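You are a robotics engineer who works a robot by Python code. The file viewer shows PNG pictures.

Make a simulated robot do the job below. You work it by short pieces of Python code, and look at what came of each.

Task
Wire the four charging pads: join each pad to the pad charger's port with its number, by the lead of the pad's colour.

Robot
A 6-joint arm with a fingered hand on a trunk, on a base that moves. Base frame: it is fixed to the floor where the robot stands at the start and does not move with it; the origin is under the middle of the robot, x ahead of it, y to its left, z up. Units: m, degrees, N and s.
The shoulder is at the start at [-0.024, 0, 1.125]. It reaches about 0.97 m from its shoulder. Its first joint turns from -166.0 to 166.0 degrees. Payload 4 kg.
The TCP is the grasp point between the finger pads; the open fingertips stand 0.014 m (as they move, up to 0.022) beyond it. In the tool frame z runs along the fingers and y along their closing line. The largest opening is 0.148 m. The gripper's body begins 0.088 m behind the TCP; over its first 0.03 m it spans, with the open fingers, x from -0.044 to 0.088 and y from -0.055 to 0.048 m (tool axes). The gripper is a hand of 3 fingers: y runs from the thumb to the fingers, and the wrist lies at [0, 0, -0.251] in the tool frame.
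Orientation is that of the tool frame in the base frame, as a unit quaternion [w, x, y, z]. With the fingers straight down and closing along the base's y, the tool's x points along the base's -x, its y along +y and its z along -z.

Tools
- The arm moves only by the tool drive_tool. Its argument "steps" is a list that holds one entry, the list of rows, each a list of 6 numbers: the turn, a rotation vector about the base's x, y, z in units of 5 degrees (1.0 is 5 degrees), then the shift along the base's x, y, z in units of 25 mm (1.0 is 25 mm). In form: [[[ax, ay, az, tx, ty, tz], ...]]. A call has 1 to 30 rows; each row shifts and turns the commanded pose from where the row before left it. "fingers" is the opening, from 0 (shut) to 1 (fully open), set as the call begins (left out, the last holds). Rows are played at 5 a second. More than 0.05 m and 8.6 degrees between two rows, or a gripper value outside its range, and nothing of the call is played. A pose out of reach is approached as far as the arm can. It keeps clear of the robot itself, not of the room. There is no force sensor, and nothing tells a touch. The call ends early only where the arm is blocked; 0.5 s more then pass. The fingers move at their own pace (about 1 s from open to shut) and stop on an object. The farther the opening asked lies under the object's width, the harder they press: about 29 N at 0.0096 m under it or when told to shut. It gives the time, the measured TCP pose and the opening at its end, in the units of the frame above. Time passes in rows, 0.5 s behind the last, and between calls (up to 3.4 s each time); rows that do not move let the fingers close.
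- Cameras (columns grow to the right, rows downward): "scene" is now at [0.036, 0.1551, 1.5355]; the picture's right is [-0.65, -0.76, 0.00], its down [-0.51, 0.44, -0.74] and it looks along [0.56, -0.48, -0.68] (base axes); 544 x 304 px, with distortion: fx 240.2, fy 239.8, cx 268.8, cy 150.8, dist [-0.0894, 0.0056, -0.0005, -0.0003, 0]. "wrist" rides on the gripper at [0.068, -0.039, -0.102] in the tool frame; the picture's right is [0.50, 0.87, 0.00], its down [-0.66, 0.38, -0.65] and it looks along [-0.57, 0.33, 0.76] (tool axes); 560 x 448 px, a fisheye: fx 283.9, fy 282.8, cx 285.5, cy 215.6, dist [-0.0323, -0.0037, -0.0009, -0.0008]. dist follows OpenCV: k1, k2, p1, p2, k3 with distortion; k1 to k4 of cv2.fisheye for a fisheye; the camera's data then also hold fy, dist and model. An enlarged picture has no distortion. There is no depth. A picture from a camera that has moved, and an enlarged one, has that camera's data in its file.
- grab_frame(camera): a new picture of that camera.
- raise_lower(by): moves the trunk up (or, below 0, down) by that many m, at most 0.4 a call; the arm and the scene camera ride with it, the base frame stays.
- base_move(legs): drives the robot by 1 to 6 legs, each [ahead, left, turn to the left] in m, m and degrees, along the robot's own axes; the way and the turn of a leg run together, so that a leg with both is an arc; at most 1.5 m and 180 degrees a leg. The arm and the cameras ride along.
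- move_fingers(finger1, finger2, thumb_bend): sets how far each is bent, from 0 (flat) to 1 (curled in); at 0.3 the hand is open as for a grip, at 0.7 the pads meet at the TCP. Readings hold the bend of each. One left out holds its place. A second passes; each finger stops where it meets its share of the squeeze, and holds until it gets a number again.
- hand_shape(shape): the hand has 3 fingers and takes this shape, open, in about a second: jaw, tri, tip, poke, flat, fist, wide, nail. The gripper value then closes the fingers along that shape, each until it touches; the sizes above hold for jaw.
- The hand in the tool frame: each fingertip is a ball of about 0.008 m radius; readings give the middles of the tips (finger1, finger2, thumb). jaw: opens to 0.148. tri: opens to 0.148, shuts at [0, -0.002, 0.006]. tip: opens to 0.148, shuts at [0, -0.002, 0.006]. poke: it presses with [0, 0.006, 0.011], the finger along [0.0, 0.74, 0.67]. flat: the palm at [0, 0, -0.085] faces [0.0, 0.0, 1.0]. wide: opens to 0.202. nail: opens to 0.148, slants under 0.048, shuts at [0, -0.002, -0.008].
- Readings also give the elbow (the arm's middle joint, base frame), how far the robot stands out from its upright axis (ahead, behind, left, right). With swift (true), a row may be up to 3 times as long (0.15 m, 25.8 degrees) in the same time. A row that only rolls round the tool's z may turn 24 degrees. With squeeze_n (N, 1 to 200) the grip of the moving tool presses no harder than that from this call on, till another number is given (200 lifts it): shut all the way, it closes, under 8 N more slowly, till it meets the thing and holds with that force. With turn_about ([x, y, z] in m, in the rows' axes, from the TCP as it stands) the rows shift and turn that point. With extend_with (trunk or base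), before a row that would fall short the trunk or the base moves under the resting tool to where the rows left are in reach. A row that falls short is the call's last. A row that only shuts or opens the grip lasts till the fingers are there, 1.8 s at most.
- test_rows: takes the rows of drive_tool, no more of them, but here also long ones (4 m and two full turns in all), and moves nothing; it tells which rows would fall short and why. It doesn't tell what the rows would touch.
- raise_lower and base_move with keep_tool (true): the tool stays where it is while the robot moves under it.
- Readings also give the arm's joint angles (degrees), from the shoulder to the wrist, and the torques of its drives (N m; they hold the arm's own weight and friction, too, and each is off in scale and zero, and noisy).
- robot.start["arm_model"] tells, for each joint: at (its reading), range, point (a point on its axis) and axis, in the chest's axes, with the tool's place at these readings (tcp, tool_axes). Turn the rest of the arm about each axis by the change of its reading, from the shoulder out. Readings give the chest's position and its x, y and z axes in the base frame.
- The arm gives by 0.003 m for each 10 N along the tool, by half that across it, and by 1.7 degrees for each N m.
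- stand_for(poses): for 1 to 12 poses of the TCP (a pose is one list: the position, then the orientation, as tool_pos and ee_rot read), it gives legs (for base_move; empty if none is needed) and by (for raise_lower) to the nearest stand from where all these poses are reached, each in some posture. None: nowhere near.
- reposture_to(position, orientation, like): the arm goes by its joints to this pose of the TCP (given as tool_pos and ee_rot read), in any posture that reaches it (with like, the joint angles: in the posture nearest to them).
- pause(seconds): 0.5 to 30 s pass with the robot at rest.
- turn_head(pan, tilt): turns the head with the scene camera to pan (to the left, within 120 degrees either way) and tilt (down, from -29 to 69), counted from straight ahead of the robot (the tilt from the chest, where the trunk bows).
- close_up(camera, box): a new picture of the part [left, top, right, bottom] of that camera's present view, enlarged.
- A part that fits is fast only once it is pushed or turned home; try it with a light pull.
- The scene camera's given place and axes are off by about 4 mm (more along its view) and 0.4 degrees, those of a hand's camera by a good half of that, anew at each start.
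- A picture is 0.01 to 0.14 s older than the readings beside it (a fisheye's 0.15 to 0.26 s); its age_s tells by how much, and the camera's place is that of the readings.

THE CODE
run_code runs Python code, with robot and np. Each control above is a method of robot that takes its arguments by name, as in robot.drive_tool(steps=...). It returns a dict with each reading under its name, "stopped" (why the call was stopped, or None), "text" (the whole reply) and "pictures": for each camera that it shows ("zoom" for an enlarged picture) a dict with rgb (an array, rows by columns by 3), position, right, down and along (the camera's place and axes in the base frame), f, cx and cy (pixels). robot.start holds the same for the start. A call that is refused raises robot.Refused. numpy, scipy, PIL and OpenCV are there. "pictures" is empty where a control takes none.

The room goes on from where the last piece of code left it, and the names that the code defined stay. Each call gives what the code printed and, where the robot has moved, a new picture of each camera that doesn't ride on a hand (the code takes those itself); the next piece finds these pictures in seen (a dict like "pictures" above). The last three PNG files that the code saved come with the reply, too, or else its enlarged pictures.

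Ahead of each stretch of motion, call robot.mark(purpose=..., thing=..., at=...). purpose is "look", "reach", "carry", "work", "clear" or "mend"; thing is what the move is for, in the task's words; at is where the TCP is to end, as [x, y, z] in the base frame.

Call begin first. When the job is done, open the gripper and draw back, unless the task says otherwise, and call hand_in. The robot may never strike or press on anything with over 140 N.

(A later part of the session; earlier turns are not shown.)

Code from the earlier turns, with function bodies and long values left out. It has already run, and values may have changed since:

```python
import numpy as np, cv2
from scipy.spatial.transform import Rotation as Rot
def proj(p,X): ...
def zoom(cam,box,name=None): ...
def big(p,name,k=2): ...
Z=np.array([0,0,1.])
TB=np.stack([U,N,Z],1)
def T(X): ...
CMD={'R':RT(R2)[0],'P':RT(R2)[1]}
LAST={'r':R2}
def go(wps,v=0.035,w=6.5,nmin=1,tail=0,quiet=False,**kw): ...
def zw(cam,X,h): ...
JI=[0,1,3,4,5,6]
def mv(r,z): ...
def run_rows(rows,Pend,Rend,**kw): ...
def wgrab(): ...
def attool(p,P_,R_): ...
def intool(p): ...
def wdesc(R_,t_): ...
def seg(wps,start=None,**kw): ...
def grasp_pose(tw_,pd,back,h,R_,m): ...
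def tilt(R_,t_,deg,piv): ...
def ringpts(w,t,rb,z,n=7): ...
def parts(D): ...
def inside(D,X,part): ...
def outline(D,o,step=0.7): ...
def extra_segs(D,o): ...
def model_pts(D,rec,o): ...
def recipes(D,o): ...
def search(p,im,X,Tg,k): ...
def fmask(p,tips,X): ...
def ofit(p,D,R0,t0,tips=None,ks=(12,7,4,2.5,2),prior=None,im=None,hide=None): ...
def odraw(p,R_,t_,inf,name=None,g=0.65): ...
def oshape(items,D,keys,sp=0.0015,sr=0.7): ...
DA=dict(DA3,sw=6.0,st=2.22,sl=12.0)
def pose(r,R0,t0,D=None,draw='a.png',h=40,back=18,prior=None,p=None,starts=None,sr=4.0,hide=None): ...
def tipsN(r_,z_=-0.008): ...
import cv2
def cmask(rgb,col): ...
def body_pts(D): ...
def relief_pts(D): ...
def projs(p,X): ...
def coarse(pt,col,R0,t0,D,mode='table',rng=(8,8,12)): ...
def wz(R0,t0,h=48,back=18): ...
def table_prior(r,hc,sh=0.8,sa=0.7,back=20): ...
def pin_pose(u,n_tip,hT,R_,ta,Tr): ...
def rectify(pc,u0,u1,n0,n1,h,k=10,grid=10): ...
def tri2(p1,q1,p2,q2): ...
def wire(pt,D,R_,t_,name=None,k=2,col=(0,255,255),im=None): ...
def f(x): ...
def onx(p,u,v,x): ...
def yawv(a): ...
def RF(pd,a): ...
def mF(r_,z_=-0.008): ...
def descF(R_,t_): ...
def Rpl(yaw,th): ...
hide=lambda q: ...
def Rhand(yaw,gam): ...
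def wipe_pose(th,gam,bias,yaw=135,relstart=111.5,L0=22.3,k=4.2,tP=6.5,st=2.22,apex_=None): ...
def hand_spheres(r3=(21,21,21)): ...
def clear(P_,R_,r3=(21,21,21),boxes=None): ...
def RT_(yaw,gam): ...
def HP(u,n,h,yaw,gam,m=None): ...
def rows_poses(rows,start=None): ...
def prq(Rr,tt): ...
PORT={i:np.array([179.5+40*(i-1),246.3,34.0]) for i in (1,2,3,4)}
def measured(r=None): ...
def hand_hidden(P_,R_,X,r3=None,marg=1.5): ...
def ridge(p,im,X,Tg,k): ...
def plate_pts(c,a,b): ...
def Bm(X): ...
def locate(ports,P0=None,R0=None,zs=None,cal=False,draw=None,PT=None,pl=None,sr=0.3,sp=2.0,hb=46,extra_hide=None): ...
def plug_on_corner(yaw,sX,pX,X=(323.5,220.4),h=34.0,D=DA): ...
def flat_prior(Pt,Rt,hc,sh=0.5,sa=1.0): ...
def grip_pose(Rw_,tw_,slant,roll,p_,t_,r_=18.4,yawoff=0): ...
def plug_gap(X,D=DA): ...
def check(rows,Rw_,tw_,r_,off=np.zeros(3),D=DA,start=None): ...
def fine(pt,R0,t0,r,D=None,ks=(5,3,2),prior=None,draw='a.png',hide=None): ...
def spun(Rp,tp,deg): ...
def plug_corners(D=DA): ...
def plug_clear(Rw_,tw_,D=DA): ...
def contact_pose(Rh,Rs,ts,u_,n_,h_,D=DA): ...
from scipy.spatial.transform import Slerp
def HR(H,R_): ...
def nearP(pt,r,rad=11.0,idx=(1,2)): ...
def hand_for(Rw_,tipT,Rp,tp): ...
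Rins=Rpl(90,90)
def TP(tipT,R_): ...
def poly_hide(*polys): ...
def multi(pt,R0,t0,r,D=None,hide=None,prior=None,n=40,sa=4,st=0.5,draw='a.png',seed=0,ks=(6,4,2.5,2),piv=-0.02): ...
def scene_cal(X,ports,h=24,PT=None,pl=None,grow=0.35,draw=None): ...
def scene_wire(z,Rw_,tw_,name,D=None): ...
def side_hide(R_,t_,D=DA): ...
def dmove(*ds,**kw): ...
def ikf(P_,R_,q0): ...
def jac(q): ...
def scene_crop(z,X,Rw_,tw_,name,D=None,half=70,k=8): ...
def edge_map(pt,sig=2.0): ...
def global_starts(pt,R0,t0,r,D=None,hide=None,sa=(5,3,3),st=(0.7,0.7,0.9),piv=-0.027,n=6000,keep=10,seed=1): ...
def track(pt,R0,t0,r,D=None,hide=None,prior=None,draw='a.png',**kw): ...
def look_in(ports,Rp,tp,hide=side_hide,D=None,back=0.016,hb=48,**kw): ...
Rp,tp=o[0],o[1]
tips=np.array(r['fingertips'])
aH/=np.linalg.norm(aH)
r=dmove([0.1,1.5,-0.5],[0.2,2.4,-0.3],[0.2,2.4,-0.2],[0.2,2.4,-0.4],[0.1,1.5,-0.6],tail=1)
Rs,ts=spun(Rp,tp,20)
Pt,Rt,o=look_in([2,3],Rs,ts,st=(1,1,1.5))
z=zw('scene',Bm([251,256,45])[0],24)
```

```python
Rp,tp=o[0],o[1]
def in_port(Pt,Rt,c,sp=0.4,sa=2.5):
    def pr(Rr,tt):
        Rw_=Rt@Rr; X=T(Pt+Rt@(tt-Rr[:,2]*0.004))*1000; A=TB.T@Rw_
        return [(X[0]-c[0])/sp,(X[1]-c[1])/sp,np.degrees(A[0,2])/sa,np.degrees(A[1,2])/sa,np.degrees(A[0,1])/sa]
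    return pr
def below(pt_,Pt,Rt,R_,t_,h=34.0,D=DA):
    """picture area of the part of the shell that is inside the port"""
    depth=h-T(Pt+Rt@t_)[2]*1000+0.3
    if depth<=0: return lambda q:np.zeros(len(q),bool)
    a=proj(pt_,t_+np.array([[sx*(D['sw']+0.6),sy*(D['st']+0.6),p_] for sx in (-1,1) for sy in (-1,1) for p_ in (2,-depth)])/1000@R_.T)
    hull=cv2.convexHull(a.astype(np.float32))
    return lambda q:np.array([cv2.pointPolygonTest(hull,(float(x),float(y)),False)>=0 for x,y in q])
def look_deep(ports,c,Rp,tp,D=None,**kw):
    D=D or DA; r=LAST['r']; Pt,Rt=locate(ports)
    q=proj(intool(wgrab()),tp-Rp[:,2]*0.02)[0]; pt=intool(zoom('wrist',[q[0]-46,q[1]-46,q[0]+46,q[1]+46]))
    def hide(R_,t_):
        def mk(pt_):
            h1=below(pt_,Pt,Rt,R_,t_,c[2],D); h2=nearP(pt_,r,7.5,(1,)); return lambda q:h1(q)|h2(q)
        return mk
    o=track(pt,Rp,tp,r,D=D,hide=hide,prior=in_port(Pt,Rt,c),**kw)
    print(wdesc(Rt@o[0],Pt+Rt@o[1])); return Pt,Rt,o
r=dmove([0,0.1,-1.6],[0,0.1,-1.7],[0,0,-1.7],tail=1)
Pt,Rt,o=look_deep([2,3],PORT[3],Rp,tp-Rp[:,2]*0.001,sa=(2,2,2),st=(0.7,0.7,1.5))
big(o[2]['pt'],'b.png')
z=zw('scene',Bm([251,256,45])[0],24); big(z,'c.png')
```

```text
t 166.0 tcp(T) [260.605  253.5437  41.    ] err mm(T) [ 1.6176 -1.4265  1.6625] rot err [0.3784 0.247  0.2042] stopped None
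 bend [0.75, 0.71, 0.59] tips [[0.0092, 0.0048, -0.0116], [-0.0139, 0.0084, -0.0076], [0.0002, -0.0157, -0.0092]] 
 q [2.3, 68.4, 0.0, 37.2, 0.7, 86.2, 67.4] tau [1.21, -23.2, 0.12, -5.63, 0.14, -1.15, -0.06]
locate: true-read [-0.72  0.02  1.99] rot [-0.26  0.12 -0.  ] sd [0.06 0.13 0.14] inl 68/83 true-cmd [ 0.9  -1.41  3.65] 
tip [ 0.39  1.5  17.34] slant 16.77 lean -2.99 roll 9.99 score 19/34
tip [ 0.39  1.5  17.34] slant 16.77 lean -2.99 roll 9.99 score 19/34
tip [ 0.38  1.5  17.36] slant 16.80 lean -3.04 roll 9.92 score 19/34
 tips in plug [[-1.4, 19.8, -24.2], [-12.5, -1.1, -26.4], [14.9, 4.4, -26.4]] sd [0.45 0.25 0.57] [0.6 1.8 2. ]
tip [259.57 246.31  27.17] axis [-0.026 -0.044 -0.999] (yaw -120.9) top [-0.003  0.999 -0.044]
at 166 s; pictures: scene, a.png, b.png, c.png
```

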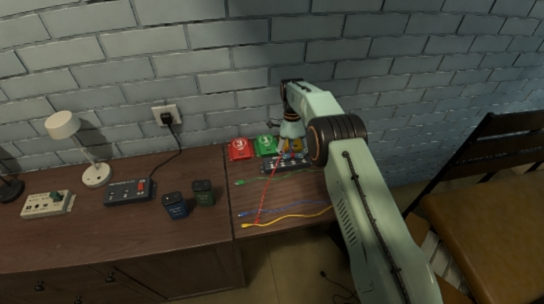

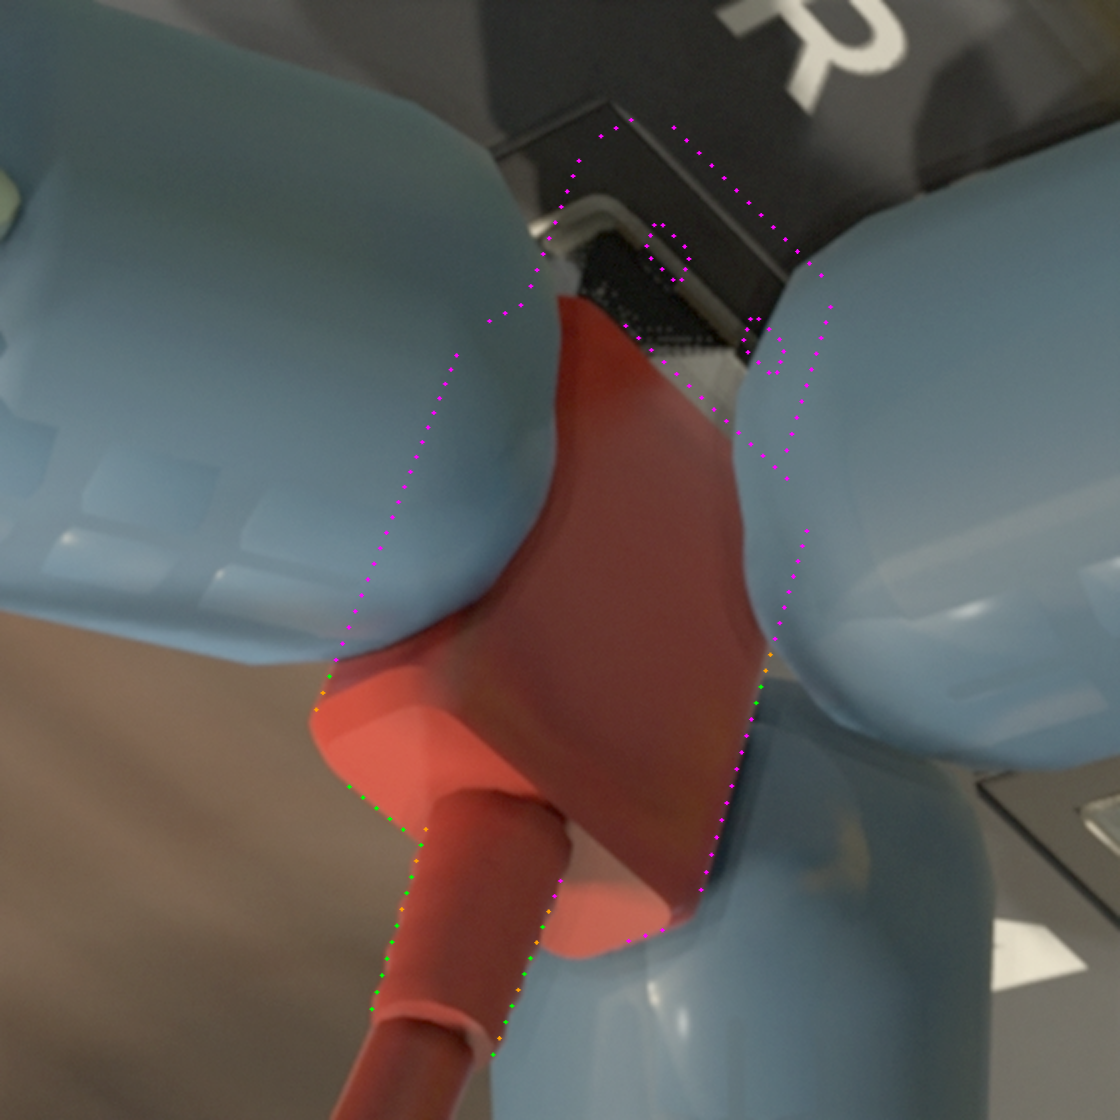

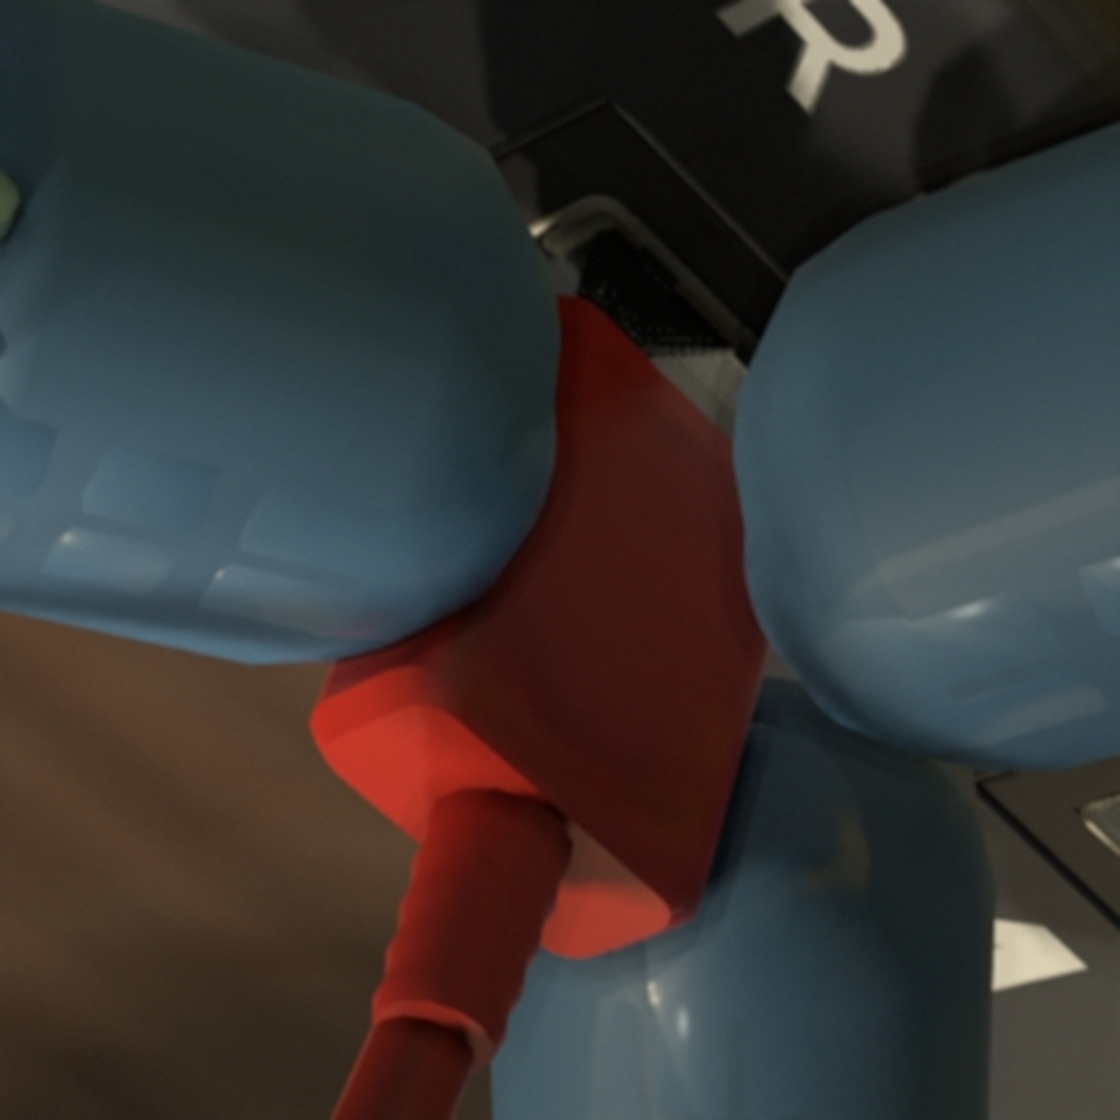

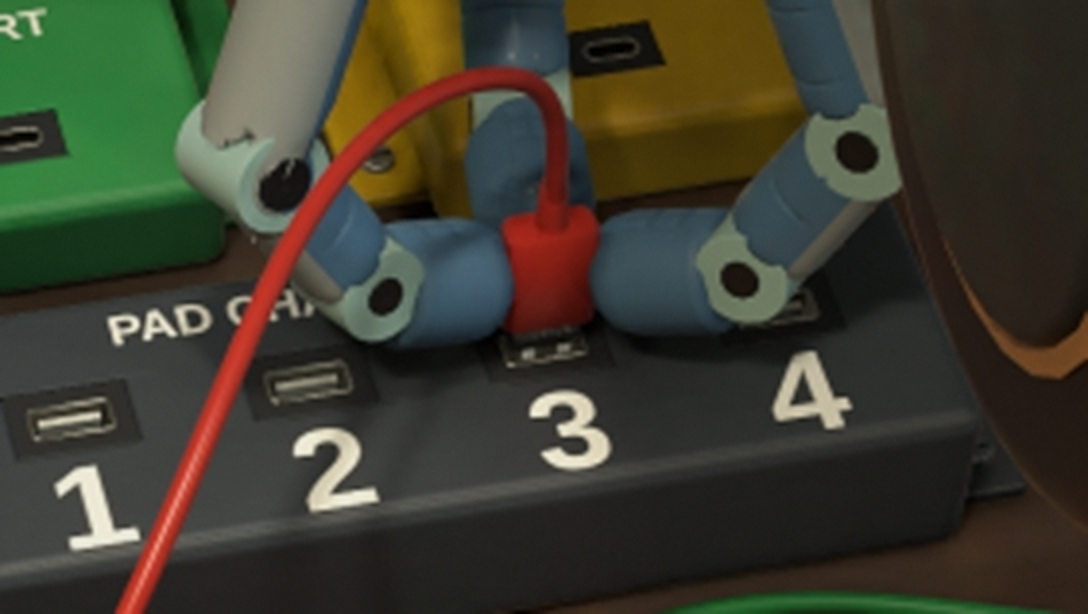

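```python
Rp,tp=o[0],o[1]
r=dmove([0,-0.4,0],[-0.3,-0.4,0],[0,0,0],[0,0,-1.6],[0,0,-1.7],[0,0,-1.7],tail=1,fingers=0,squeeze_n=13)
Pt,Rt,o=look_deep([2,3],PORT[3],Rp,tp-Rp[:,2]*0.001,sa=(2,2,2),st=(0.7,0.7,1.5))
big(o[2]['pt'],'b.png')
z=zw('scene',Bm([251,256,45])[0],24); big(z,'c.png')
print(clear(Pt,Rt,np.hypot(*np.array(r['fingertips'])[:,:2].T)*1000))
```

```text
t 167.6 tcp(T) [261.5083 252.9833  39.6   ] err mm(T) [ 2.8209 -1.1869  5.2625] rot err [0.3959 0.2257 0.0885] stopped None
 bend [0.78, 0.71, 0.59] tips [[0.0041, 0.002, -0.0148], [-0.0139, 0.0096, -0.0091], [0.0005, -0.0152, -0.0093]] 
 q [2.4, 68.7, 0.0, 37.1, 0.7, 86.0, 67.4] tau [1.53, -20.84, 0.33, -5.01, -0.02, -2.07, -0.12]
locate: true-read [-1.61 -0.56  0.  ] rot [-0.31  0.19  0.05] sd [0.05 0.15 0.15] inl 63/73 true-cmd [ 1.21 -1.74  5.26] 
tip [ 0.16  1.45 14.47] slant 16.87 lean -2.94 roll 10.05 score 20/35
tip [ 0.16  1.45 14.47] slant 16.87 lean -2.95 roll 10.08 score 20/35
tip [ 0.16  1.45 14.47] slant 16.87 lean -2.94 roll 10.06 score 20/35
 tips in plug [[-0.7, 14.3, -26.2], [-13.9, -1.1, -25.0], [14.3, 4.0, -23.7]] sd [0.44 0.31 0.56] [1.  1.6 2. ]
tip [259.43 246.21  26.47] axis [-0.026 -0.043 -0.999] (yaw -121.3) top [-0.003  0.999 -0.043]
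{'charger': (3.0, 0), 'table': 36.1}
at 168 s; pictures: scene, a.png, b.png, c.png
```

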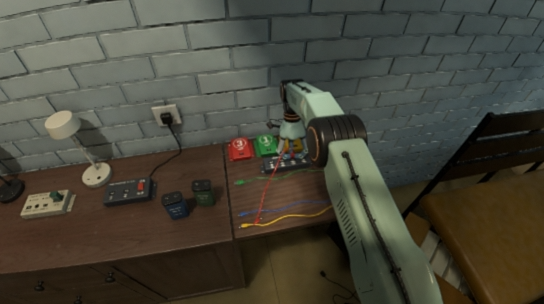

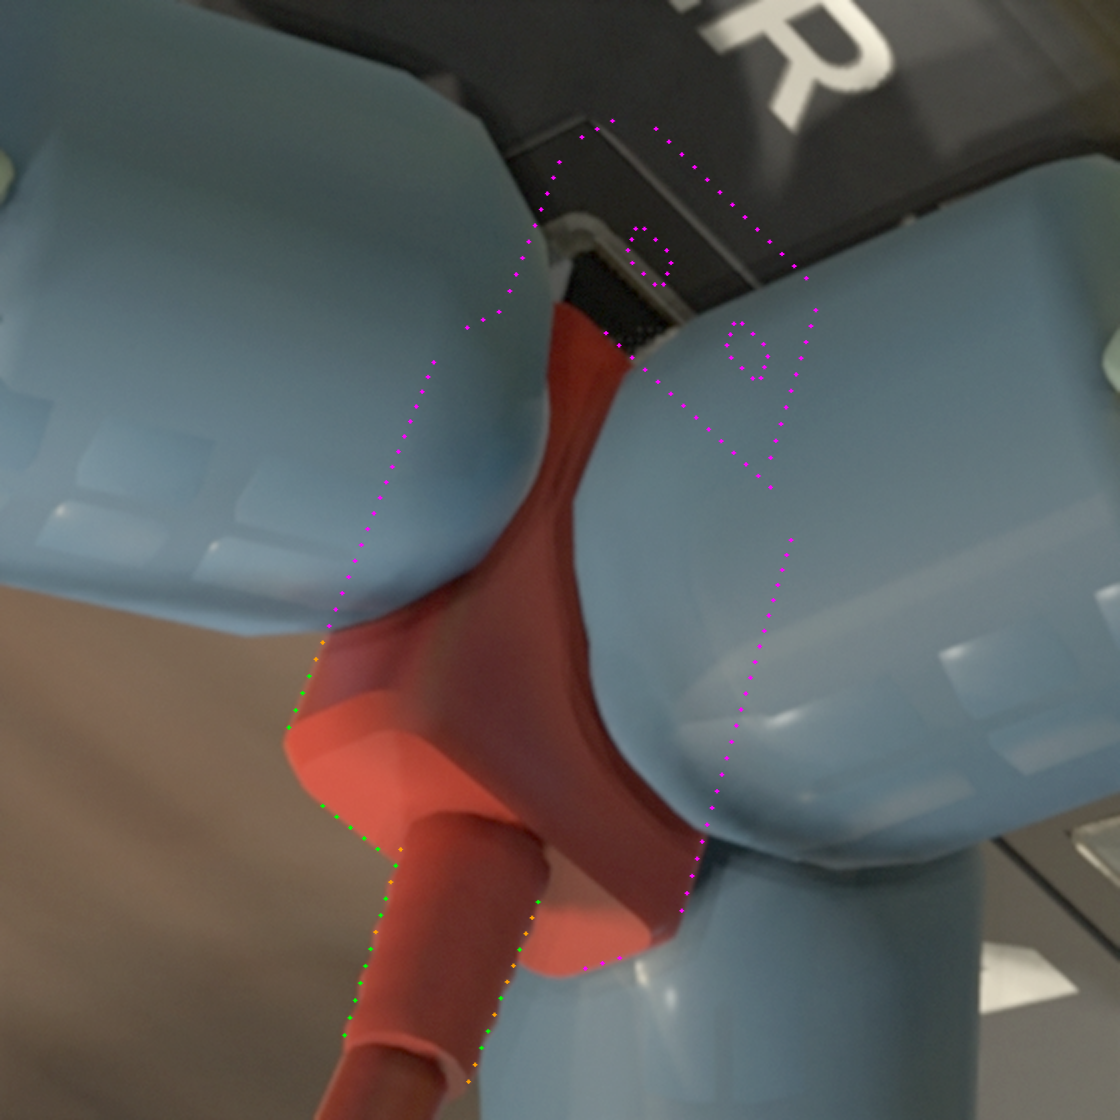

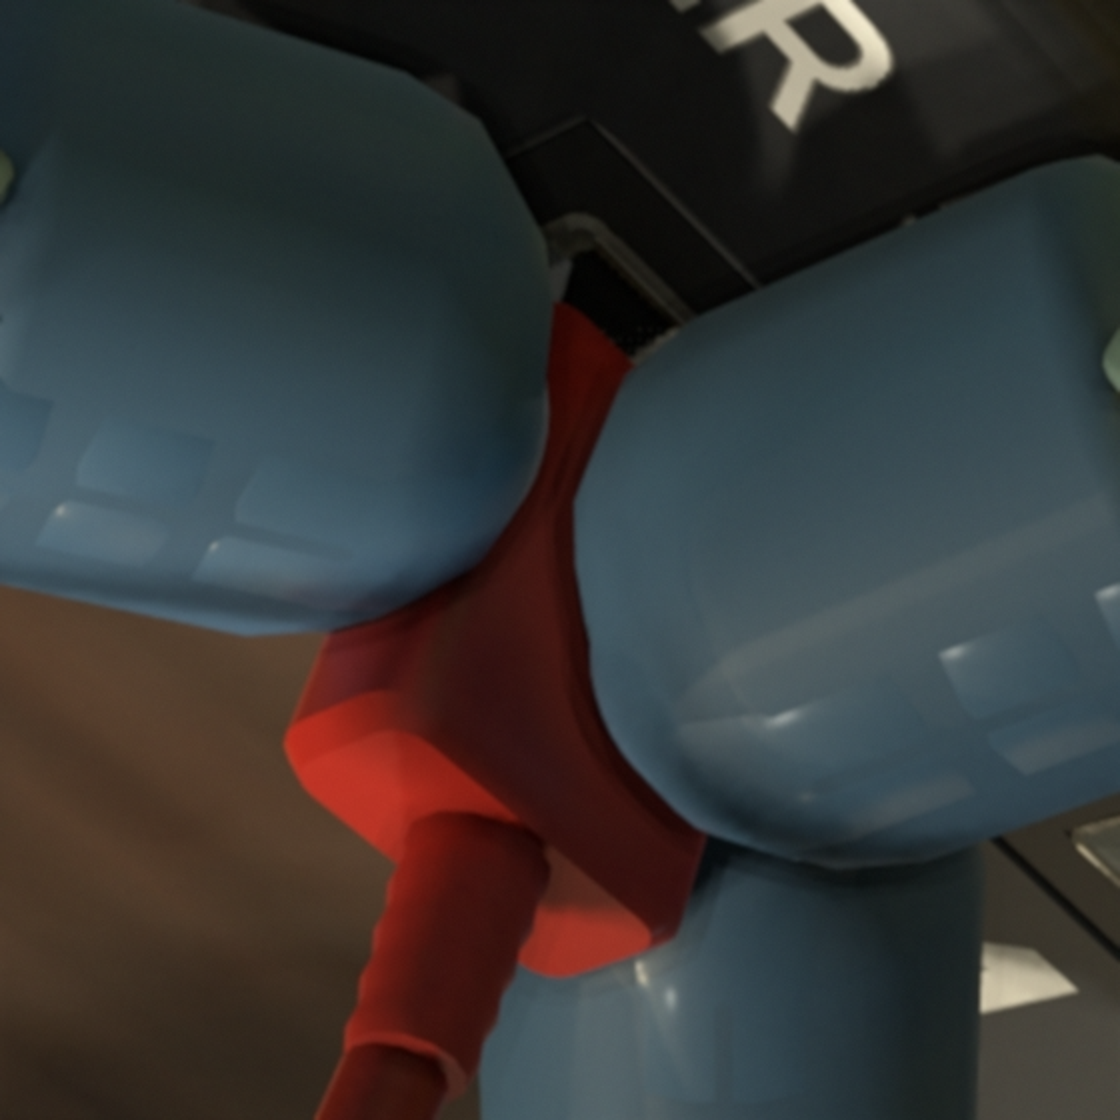

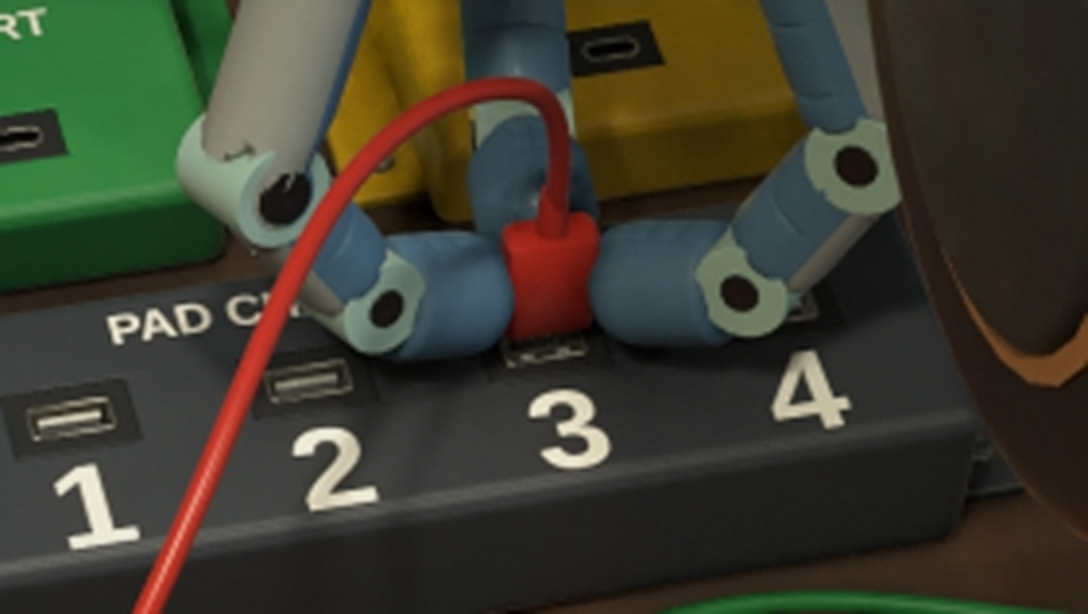

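```python
Rp,tp=o[0],o[1]
def force(r,tau0):
    q=np.array(r['joint angles']); Jm=jac(q)[:3]/1000*180/np.pi
    d=(np.array(r['joint torques'])-np.array(tau0))[JI]; w_=1/np.array([0.4,0.9,0.35,0.15,0.12,0.1])
    return -np.linalg.lstsq((Jm*w_).T,d*w_,rcond=None)[0]
TAU0=[1.5,-25.6,0,-6.0,0,-0.05,-0.1]
print('F',force(r,TAU0).round(1))
r=dmove([-0.2,-1.3,0],[-0.2,-1.3,-0.3],tail=2)
print('F',force(r,TAU0).round(1))
Pt,Rt,o=look_deep([2,3],PORT[3],Rp,tp,sa=(2,2,2),st=(0.7,0.7,1.5))
z=zw('scene',Bm([251,256,45])[0],24); big(z,'c.png')
print(clear(Pt,Rt,np.hypot(*np.array(r['fingertips'])[:,:2].T)*1000))
```

```text
F [-0.3 -4.9 10.3]
t 168.5 tcp(T) [261.1289 250.4622  38.4   ] err mm(T) [ 2.8414 -1.108   4.3625] rot err [0.5031 0.2612 0.0813] stopped None
 bend [0.78, 0.71, 0.59] tips [[0.0044, 0.0028, -0.0136], [-0.0139, 0.0096, -0.0091], [0.0005, -0.0152, -0.0093]] 
 q [2.3, 67.8, 0.0, 39.1, 0.7, 84.8, 67.4] tau [1.71, -21.68, 0.19, -4.39, -0.02, -0.78, -0.15]
F [-0.2 -0.6  7. ]
locate: true-read [-1.32  0.16 -0.15] rot [-0.22  0.14 -0.05] sd [0.04 0.22 0.15] inl 51/72 true-cmd [ 1.52 -0.95  4.21] 
tip [ 0.11 -0.01 12.65] slant 21.12 lean -2.95 roll 9.57 score 24/38
tip [ 0.1  -0.01 12.65] slant 21.12 lean -2.97 roll 9.57 score 24/38
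tip [ 0.11 -0.   12.64] slant 21.08 lean -2.93 roll 9.60 score 24/38
 tips in plug [[-1.3, 14.3, -22.6], [-13.9, -1.3, -23.6], [14.3, 3.6, -22.3]] sd [0.41 0.26 0.47] [1.  1.5 2. ]
tip [259.59 246.42  26.32] axis [-0.013  0.034 -0.999] (yaw 111.0) top [0.005 0.999 0.034]
{'charger': (1.5, 0), 'table': 34.6}
at 169 s; pictures: scene, a.png, c.png
```

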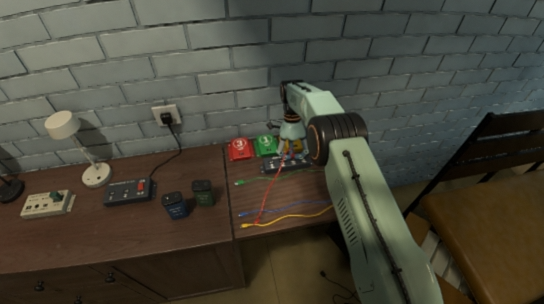

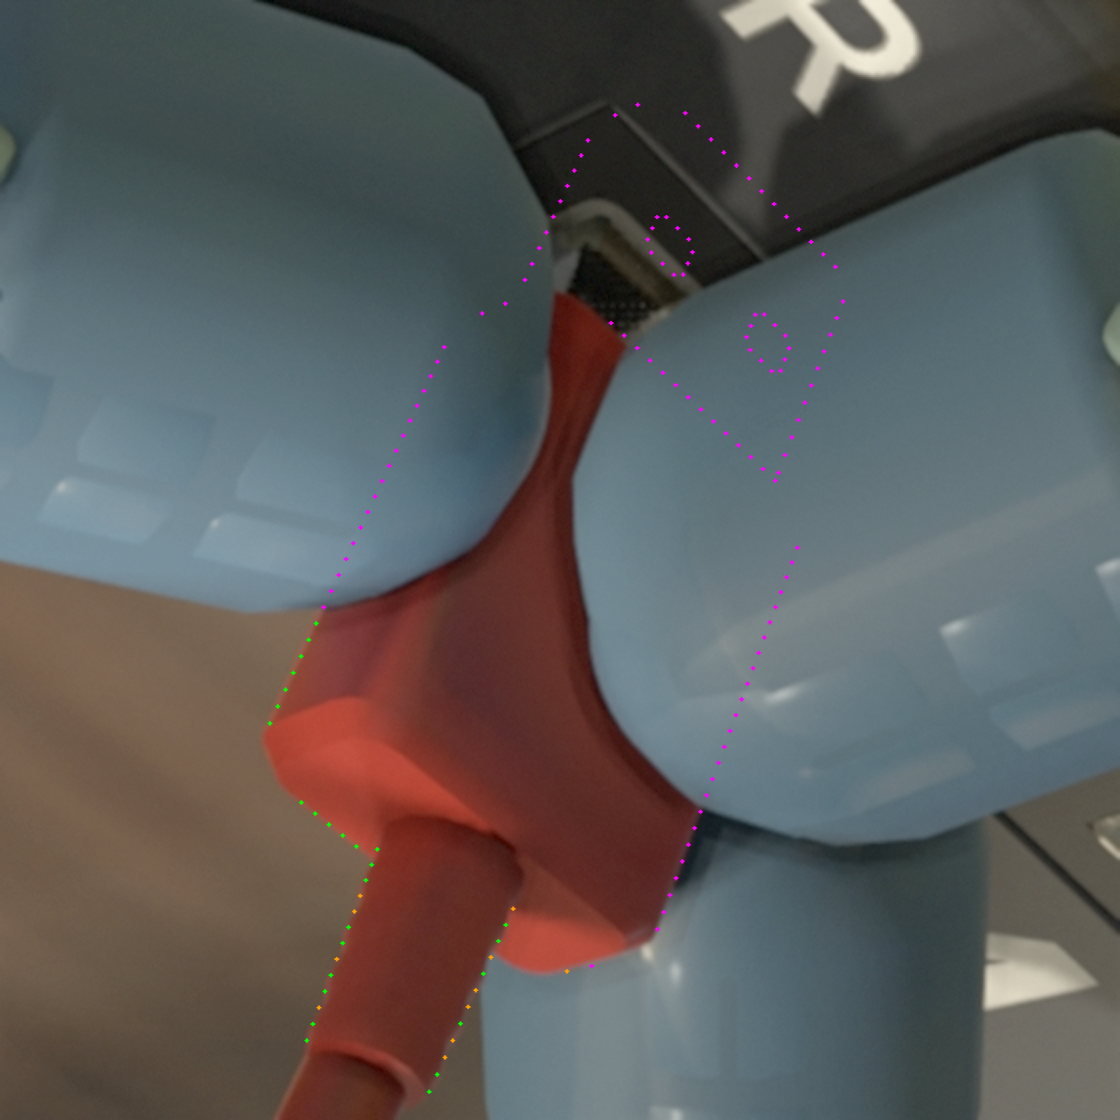

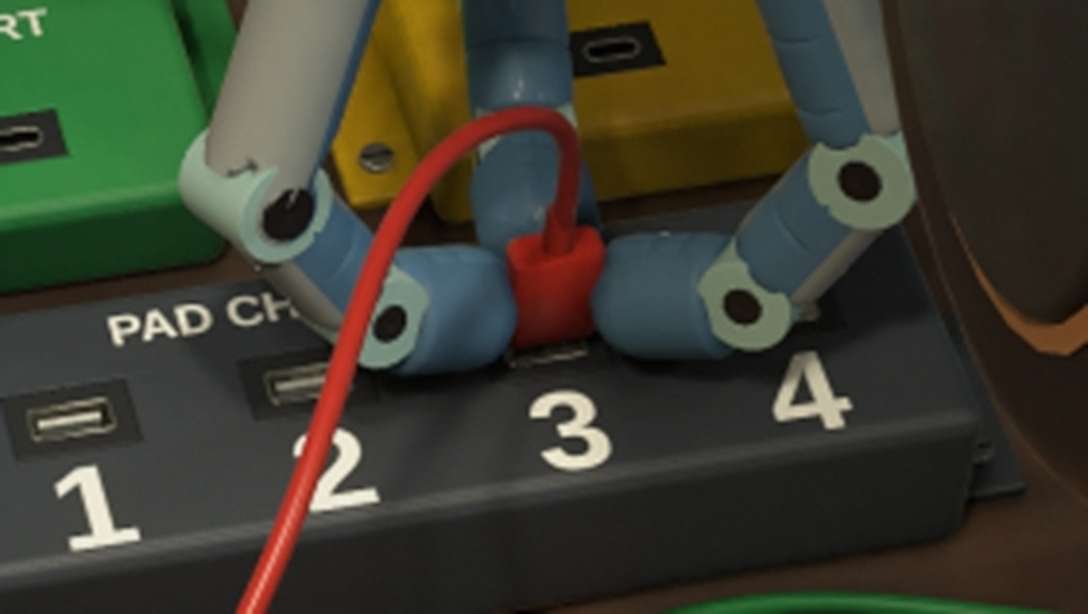

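```python
off=TB@np.array([0.9,-1.0,0.0])/1000
R0v=RT_(90,2)
def HPm(H,R_,r_): return (Bm(H)[0]-R_@mv(r_/1000,-0.008)-off,R_)
Hn=T(Pt+Rt@mv(0.0206,-0.008))*1000; print(Hn)
sl=Slerp([0,1],Rot.from_matrix([CMD['R'],R0v]))
w0=(CMD['P']+Z*0.004,CMD['R'])
w1=HPm([259.5,245.5,60],sl(0.45).as_matrix(),20.6); w2=HPm([259.5,246.3,70.5],R0v,12.1)
rows,end=seg([([w0],0.005,0),([w1,w2],0.007,0)],w=6)
robot.mark(purpose='reach',thing='shoulders of the red wide plug',at=[float(x) for x in w2[0]])
r=run_rows(rows,*end,fingers=0.17,squeeze_n=200)
r=go([(CMD['P']-Z*0.001,CMD['R'])],tail=1,fingers=0.055)
TAU0=r['joint torques']
Pt,Rt=locate([2,3])
print((T(Pt)*1000+np.array(r['fingertips'])@Rt.T@TB*1000).round(1))
big(wgrab(),'w.png')
q=proj(attool(intool(wgrab()),Pt,Rt),Bm([259.5,246.3,45]))[0]; pt=intool(zoom('wrist',[q[0]-46,q[1]-46,q[0]+46,q[1]+46]))
wire(attool(pt,Pt,Rt) if False else pt,DA,Rt.T@Rins,Rt.T@(Bm([259.5,246.3,26.4])[0]-Pt),'a.png')
z=zw('scene',Bm([251,256,45])[0],24); big(z,'c.png')
```

```text
[258.2372 243.721   49.2025]
t 170.3 tcp(T) [260.0209 251.692   62.6   ] err mm(T) [ 1.4209 -1.3751  0.3063] rot err [-0.0007  0.     -0.2564] stopped None
 bend [0.69, 0.69, 0.57] tips [[0.0171, 0.01, -0.0091], [-0.018, 0.0095, -0.0082], [-0.0001, -0.02, -0.0077]] 
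 q [2.0, 49.4, 0.0, 71.4, 0.1, 53.6, 58.0] tau [2.21, -24.64, 0.37, -5.75, -0.01, -0.26, -0.06]
t 171.2 tcp(T) [259.9862 252.8317  62.    ] err mm(T) [ 1.3862 -0.2355  0.7063] rot err [-0.1057 -0.0456 -0.2556] stopped None
 bend [0.74, 0.73, 0.61] tips [[0.0091, 0.0051, -0.009], [-0.01, 0.0058, -0.0086], [-0.0002, -0.0128, -0.0095]] 
 q [2.0, 49.5, 0.0, 71.3, 0.2, 53.6, 58.0] tau [1.31, -24.05, 0.16, -5.68, 0.01, -0.14, -0.08]
locate: true-read [-1.32 -0.95 -0.89] rot [ 0.12 -0.04  0.14] sd [0.13 0.13 0.28] inl 87/109 true-cmd [ 0.07 -1.19 -0.18] 
[[258.5 262.6  69.7]
 [268.7 246.4  69.9]
 [247.7 245.7  70.8]]
at 171 s; pictures: scene, w.png, a.png, c.png
```

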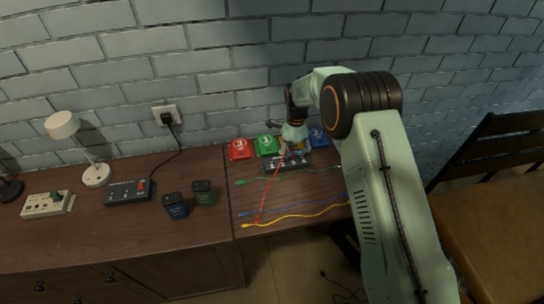

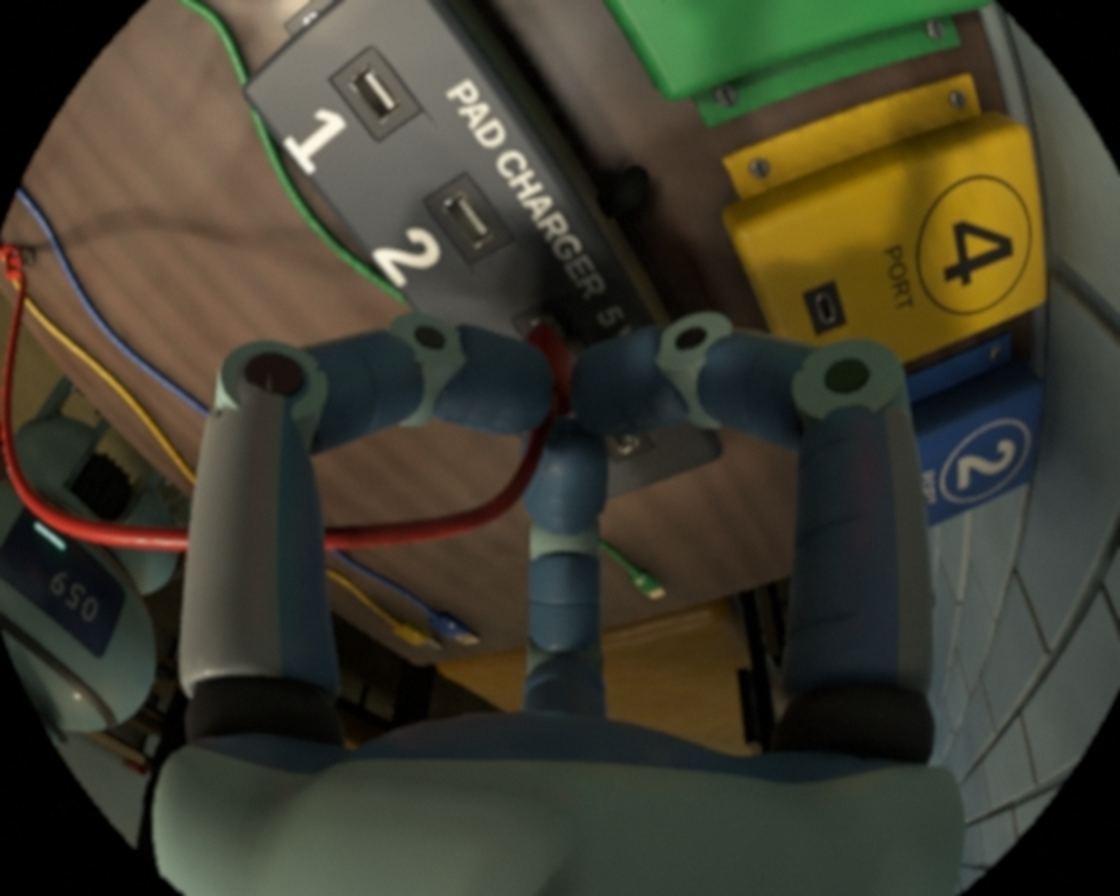

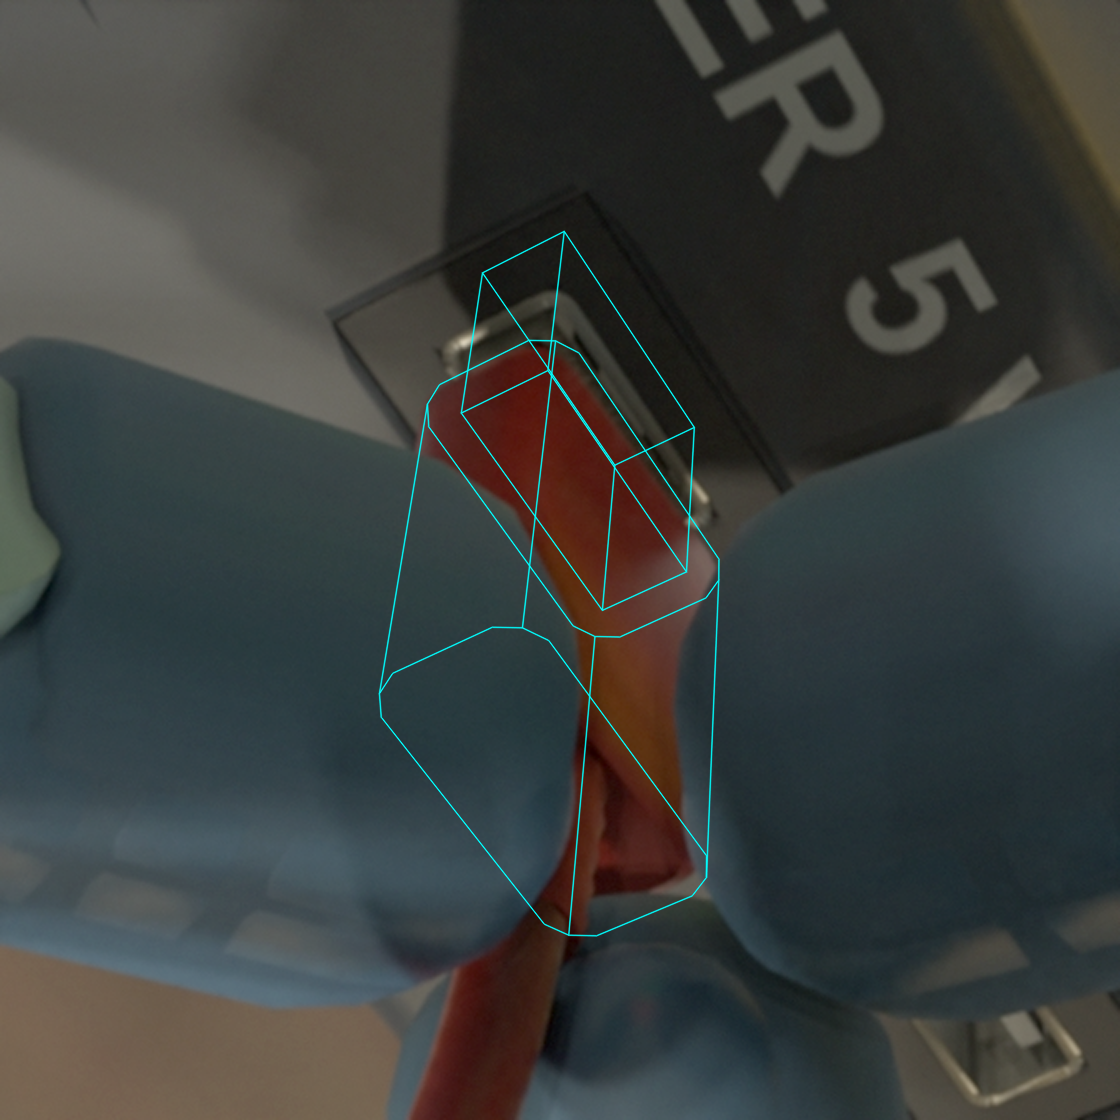

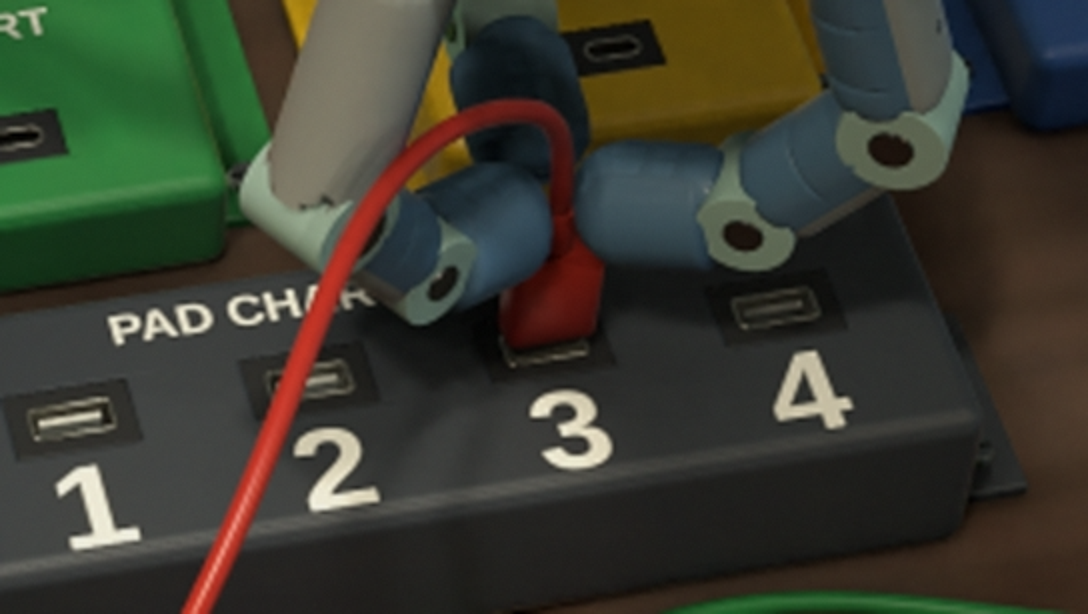

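```python
def depth_fit(c,ports,h0,D=None,draw='a.png',show_=True):
    """depth of a plug that stands in its port, from the wrist picture"""
    D=D or DA; r=LAST['r']; Pt,Rt=locate(ports)
    q=proj(attool(intool(wgrab()),Pt,Rt),Bm([c[0],c[1],c[2]+8]))[0]; q=np.clip(q,46,[513,401]); pt=intool(zoom('wrist',[q[0]-46,q[1]-46,q[0]+46,q[1]+46]))
    wire(pt,D,Rt.T@Rins,Rt.T@(Bm([c[0],c[1],h0])[0]-Pt),draw)
    print('tips',(T(Pt)*1000+np.array(r['fingertips'])@Rt.T@TB*1000).round(1).tolist())
    return Pt,Rt,pt
robot.mark(purpose='work',thing='wide plug of the red lead into port 3',at=[float(x) for x in CMD['P']-Z*0.014])
r=dmove([1.2,0,-1],[0,0,-2.5],[0,0,-2.5],[0,0,-2.5],[0,0,-2.5],tail=1)
print('F',force(r,TAU0).round(1))
Pt,Rt,pt=depth_fit(PORT[3],[1,2],26.4)
z=zw('scene',Bm([251,256,45])[0],24); big(z,'c.png')
```

```text
t 173.0 tcp(T) [259.41   251.2961  54.8   ] err mm(T) [-0.39   -1.771   4.5063] rot err [-0.1057 -0.0456 -0.2556] stopped None
 bend [0.73, 0.73, 0.62] tips [[0.0092, 0.0056, -0.0084], [-0.01, 0.0058, -0.0086], [0.0, -0.0114, -0.0085]] 
 q [2.2, 50.2, 0.0, 71.2, 0.3, 53.1, 57.8] tau [2.03, -17.8, 0.41, -3.22, -0.27, -0.55, -0.07]
F [-1.3 -1.2 10.6]
locate: true-read [0.19 0.17 0.78] rot [ 0.29  0.07 -0.06] sd [0.13 0.14 0.25] inl 88/128 true-cmd [-0.2  -1.6   5.28] 
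tips [[259.9, 262.5, 63.6], [269.6, 245.9, 64.3], [249.7, 246.1, 64.3]]
at 173 s; pictures: scene, a.png, c.png
```

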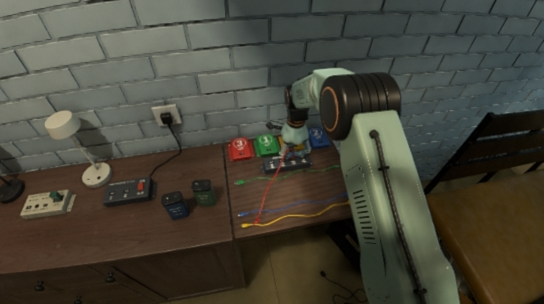

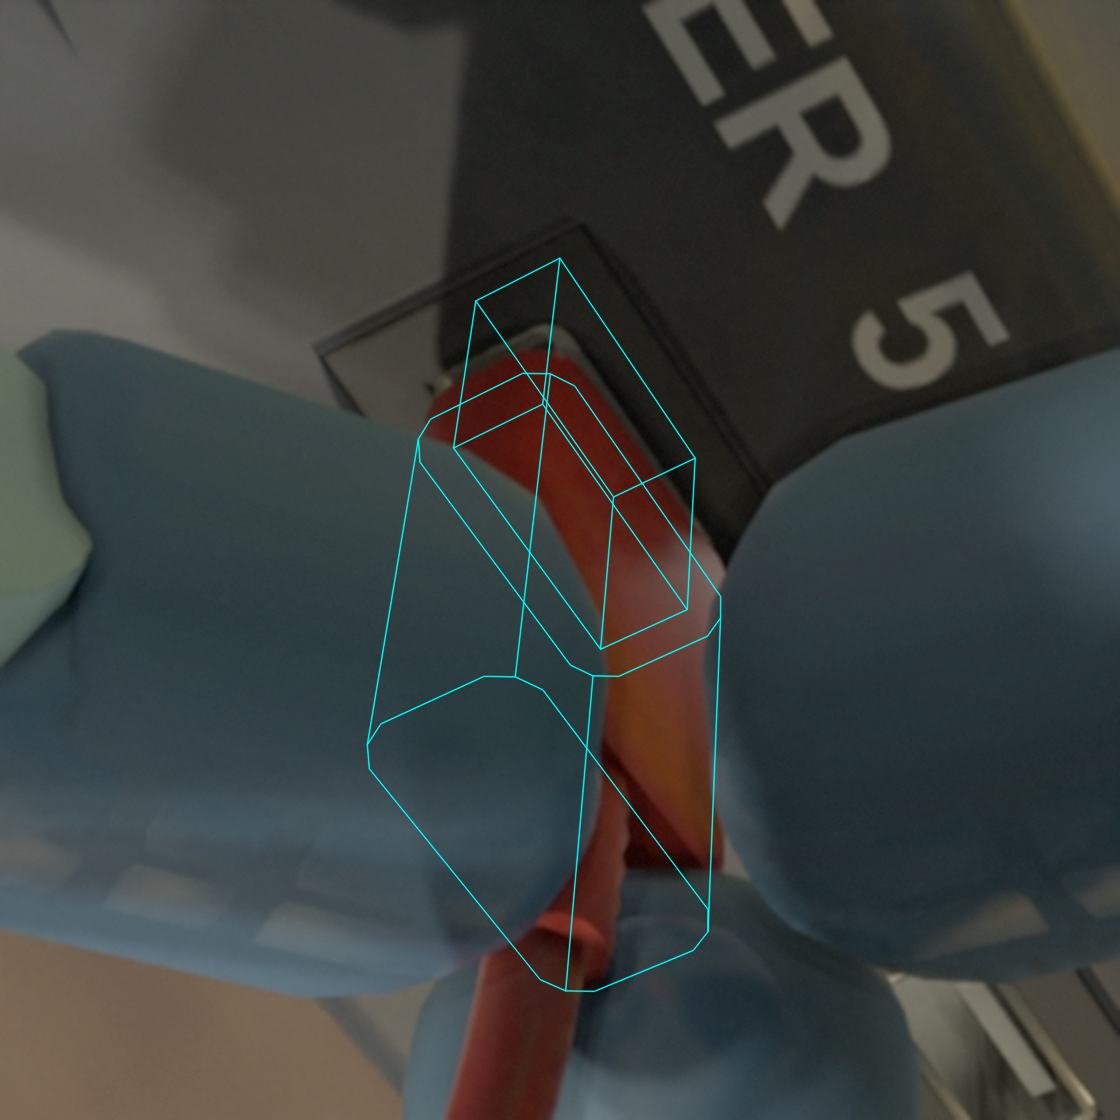

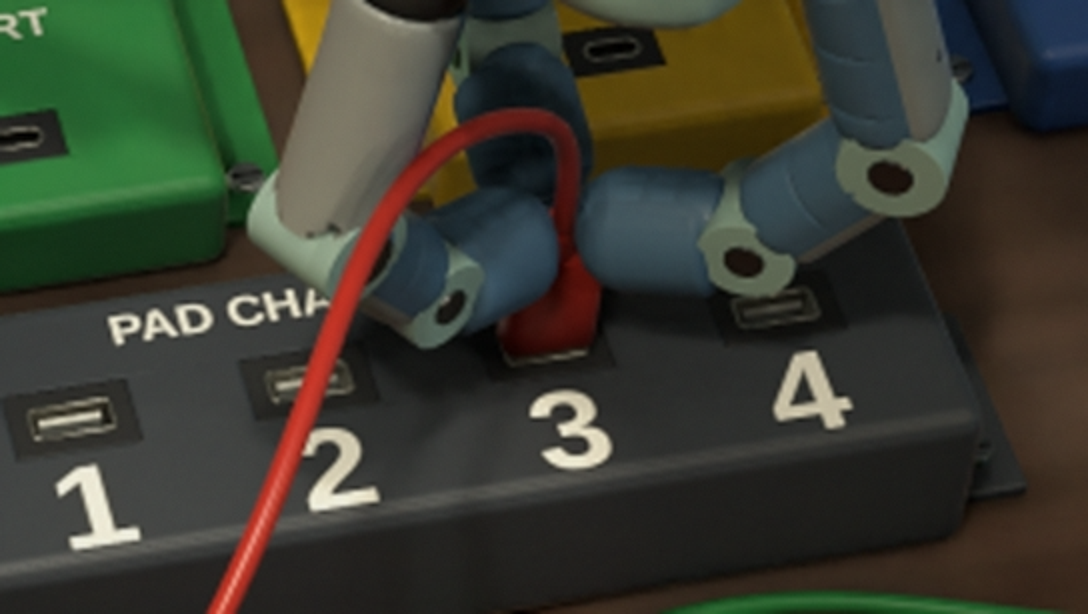

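```python
r=dmove([0,0.2,-2],[0,0.1,-2],[0,0,-2],tail=1)
print('F',force(r,TAU0).round(1))
Pt,Rt,pt=depth_fit(PORT[3],[1,2],22.5)
z=zw('scene',Bm([251,256,45])[0],24); big(z,'c.png')
```

```text
t 174.1 tcp(T) [259.9015 250.7144  53.3   ] err mm(T) [ 0.1015 -2.6527  9.0063] rot err [ 0.1498 -0.0613 -0.3692] stopped None
 bend [0.73, 0.73, 0.61] tips [[0.0092, 0.0056, -0.0084], [-0.01, 0.0058, -0.0086], [0.0, -0.0114, -0.0085]] 
 q [2.2, 50.4, 0.0, 71.1, 0.3, 52.8, 57.7] tau [2.47, -12.38, 0.6, -1.14, -0.43, -0.46, -0.05]
F [-2.  -0.8 18. ]
locate: true-read [-0.3   0.9   0.49] rot [0.25 0.07 0.09] sd [0.12 0.14 0.25] inl 89/128 true-cmd [-0.2  -1.76  9.5 ] 
tips [[259.9, 262.6, 61.9], [269.6, 246.0, 62.5], [249.7, 246.2, 62.4]]
at 174 s; pictures: scene, a.png, c.png
```

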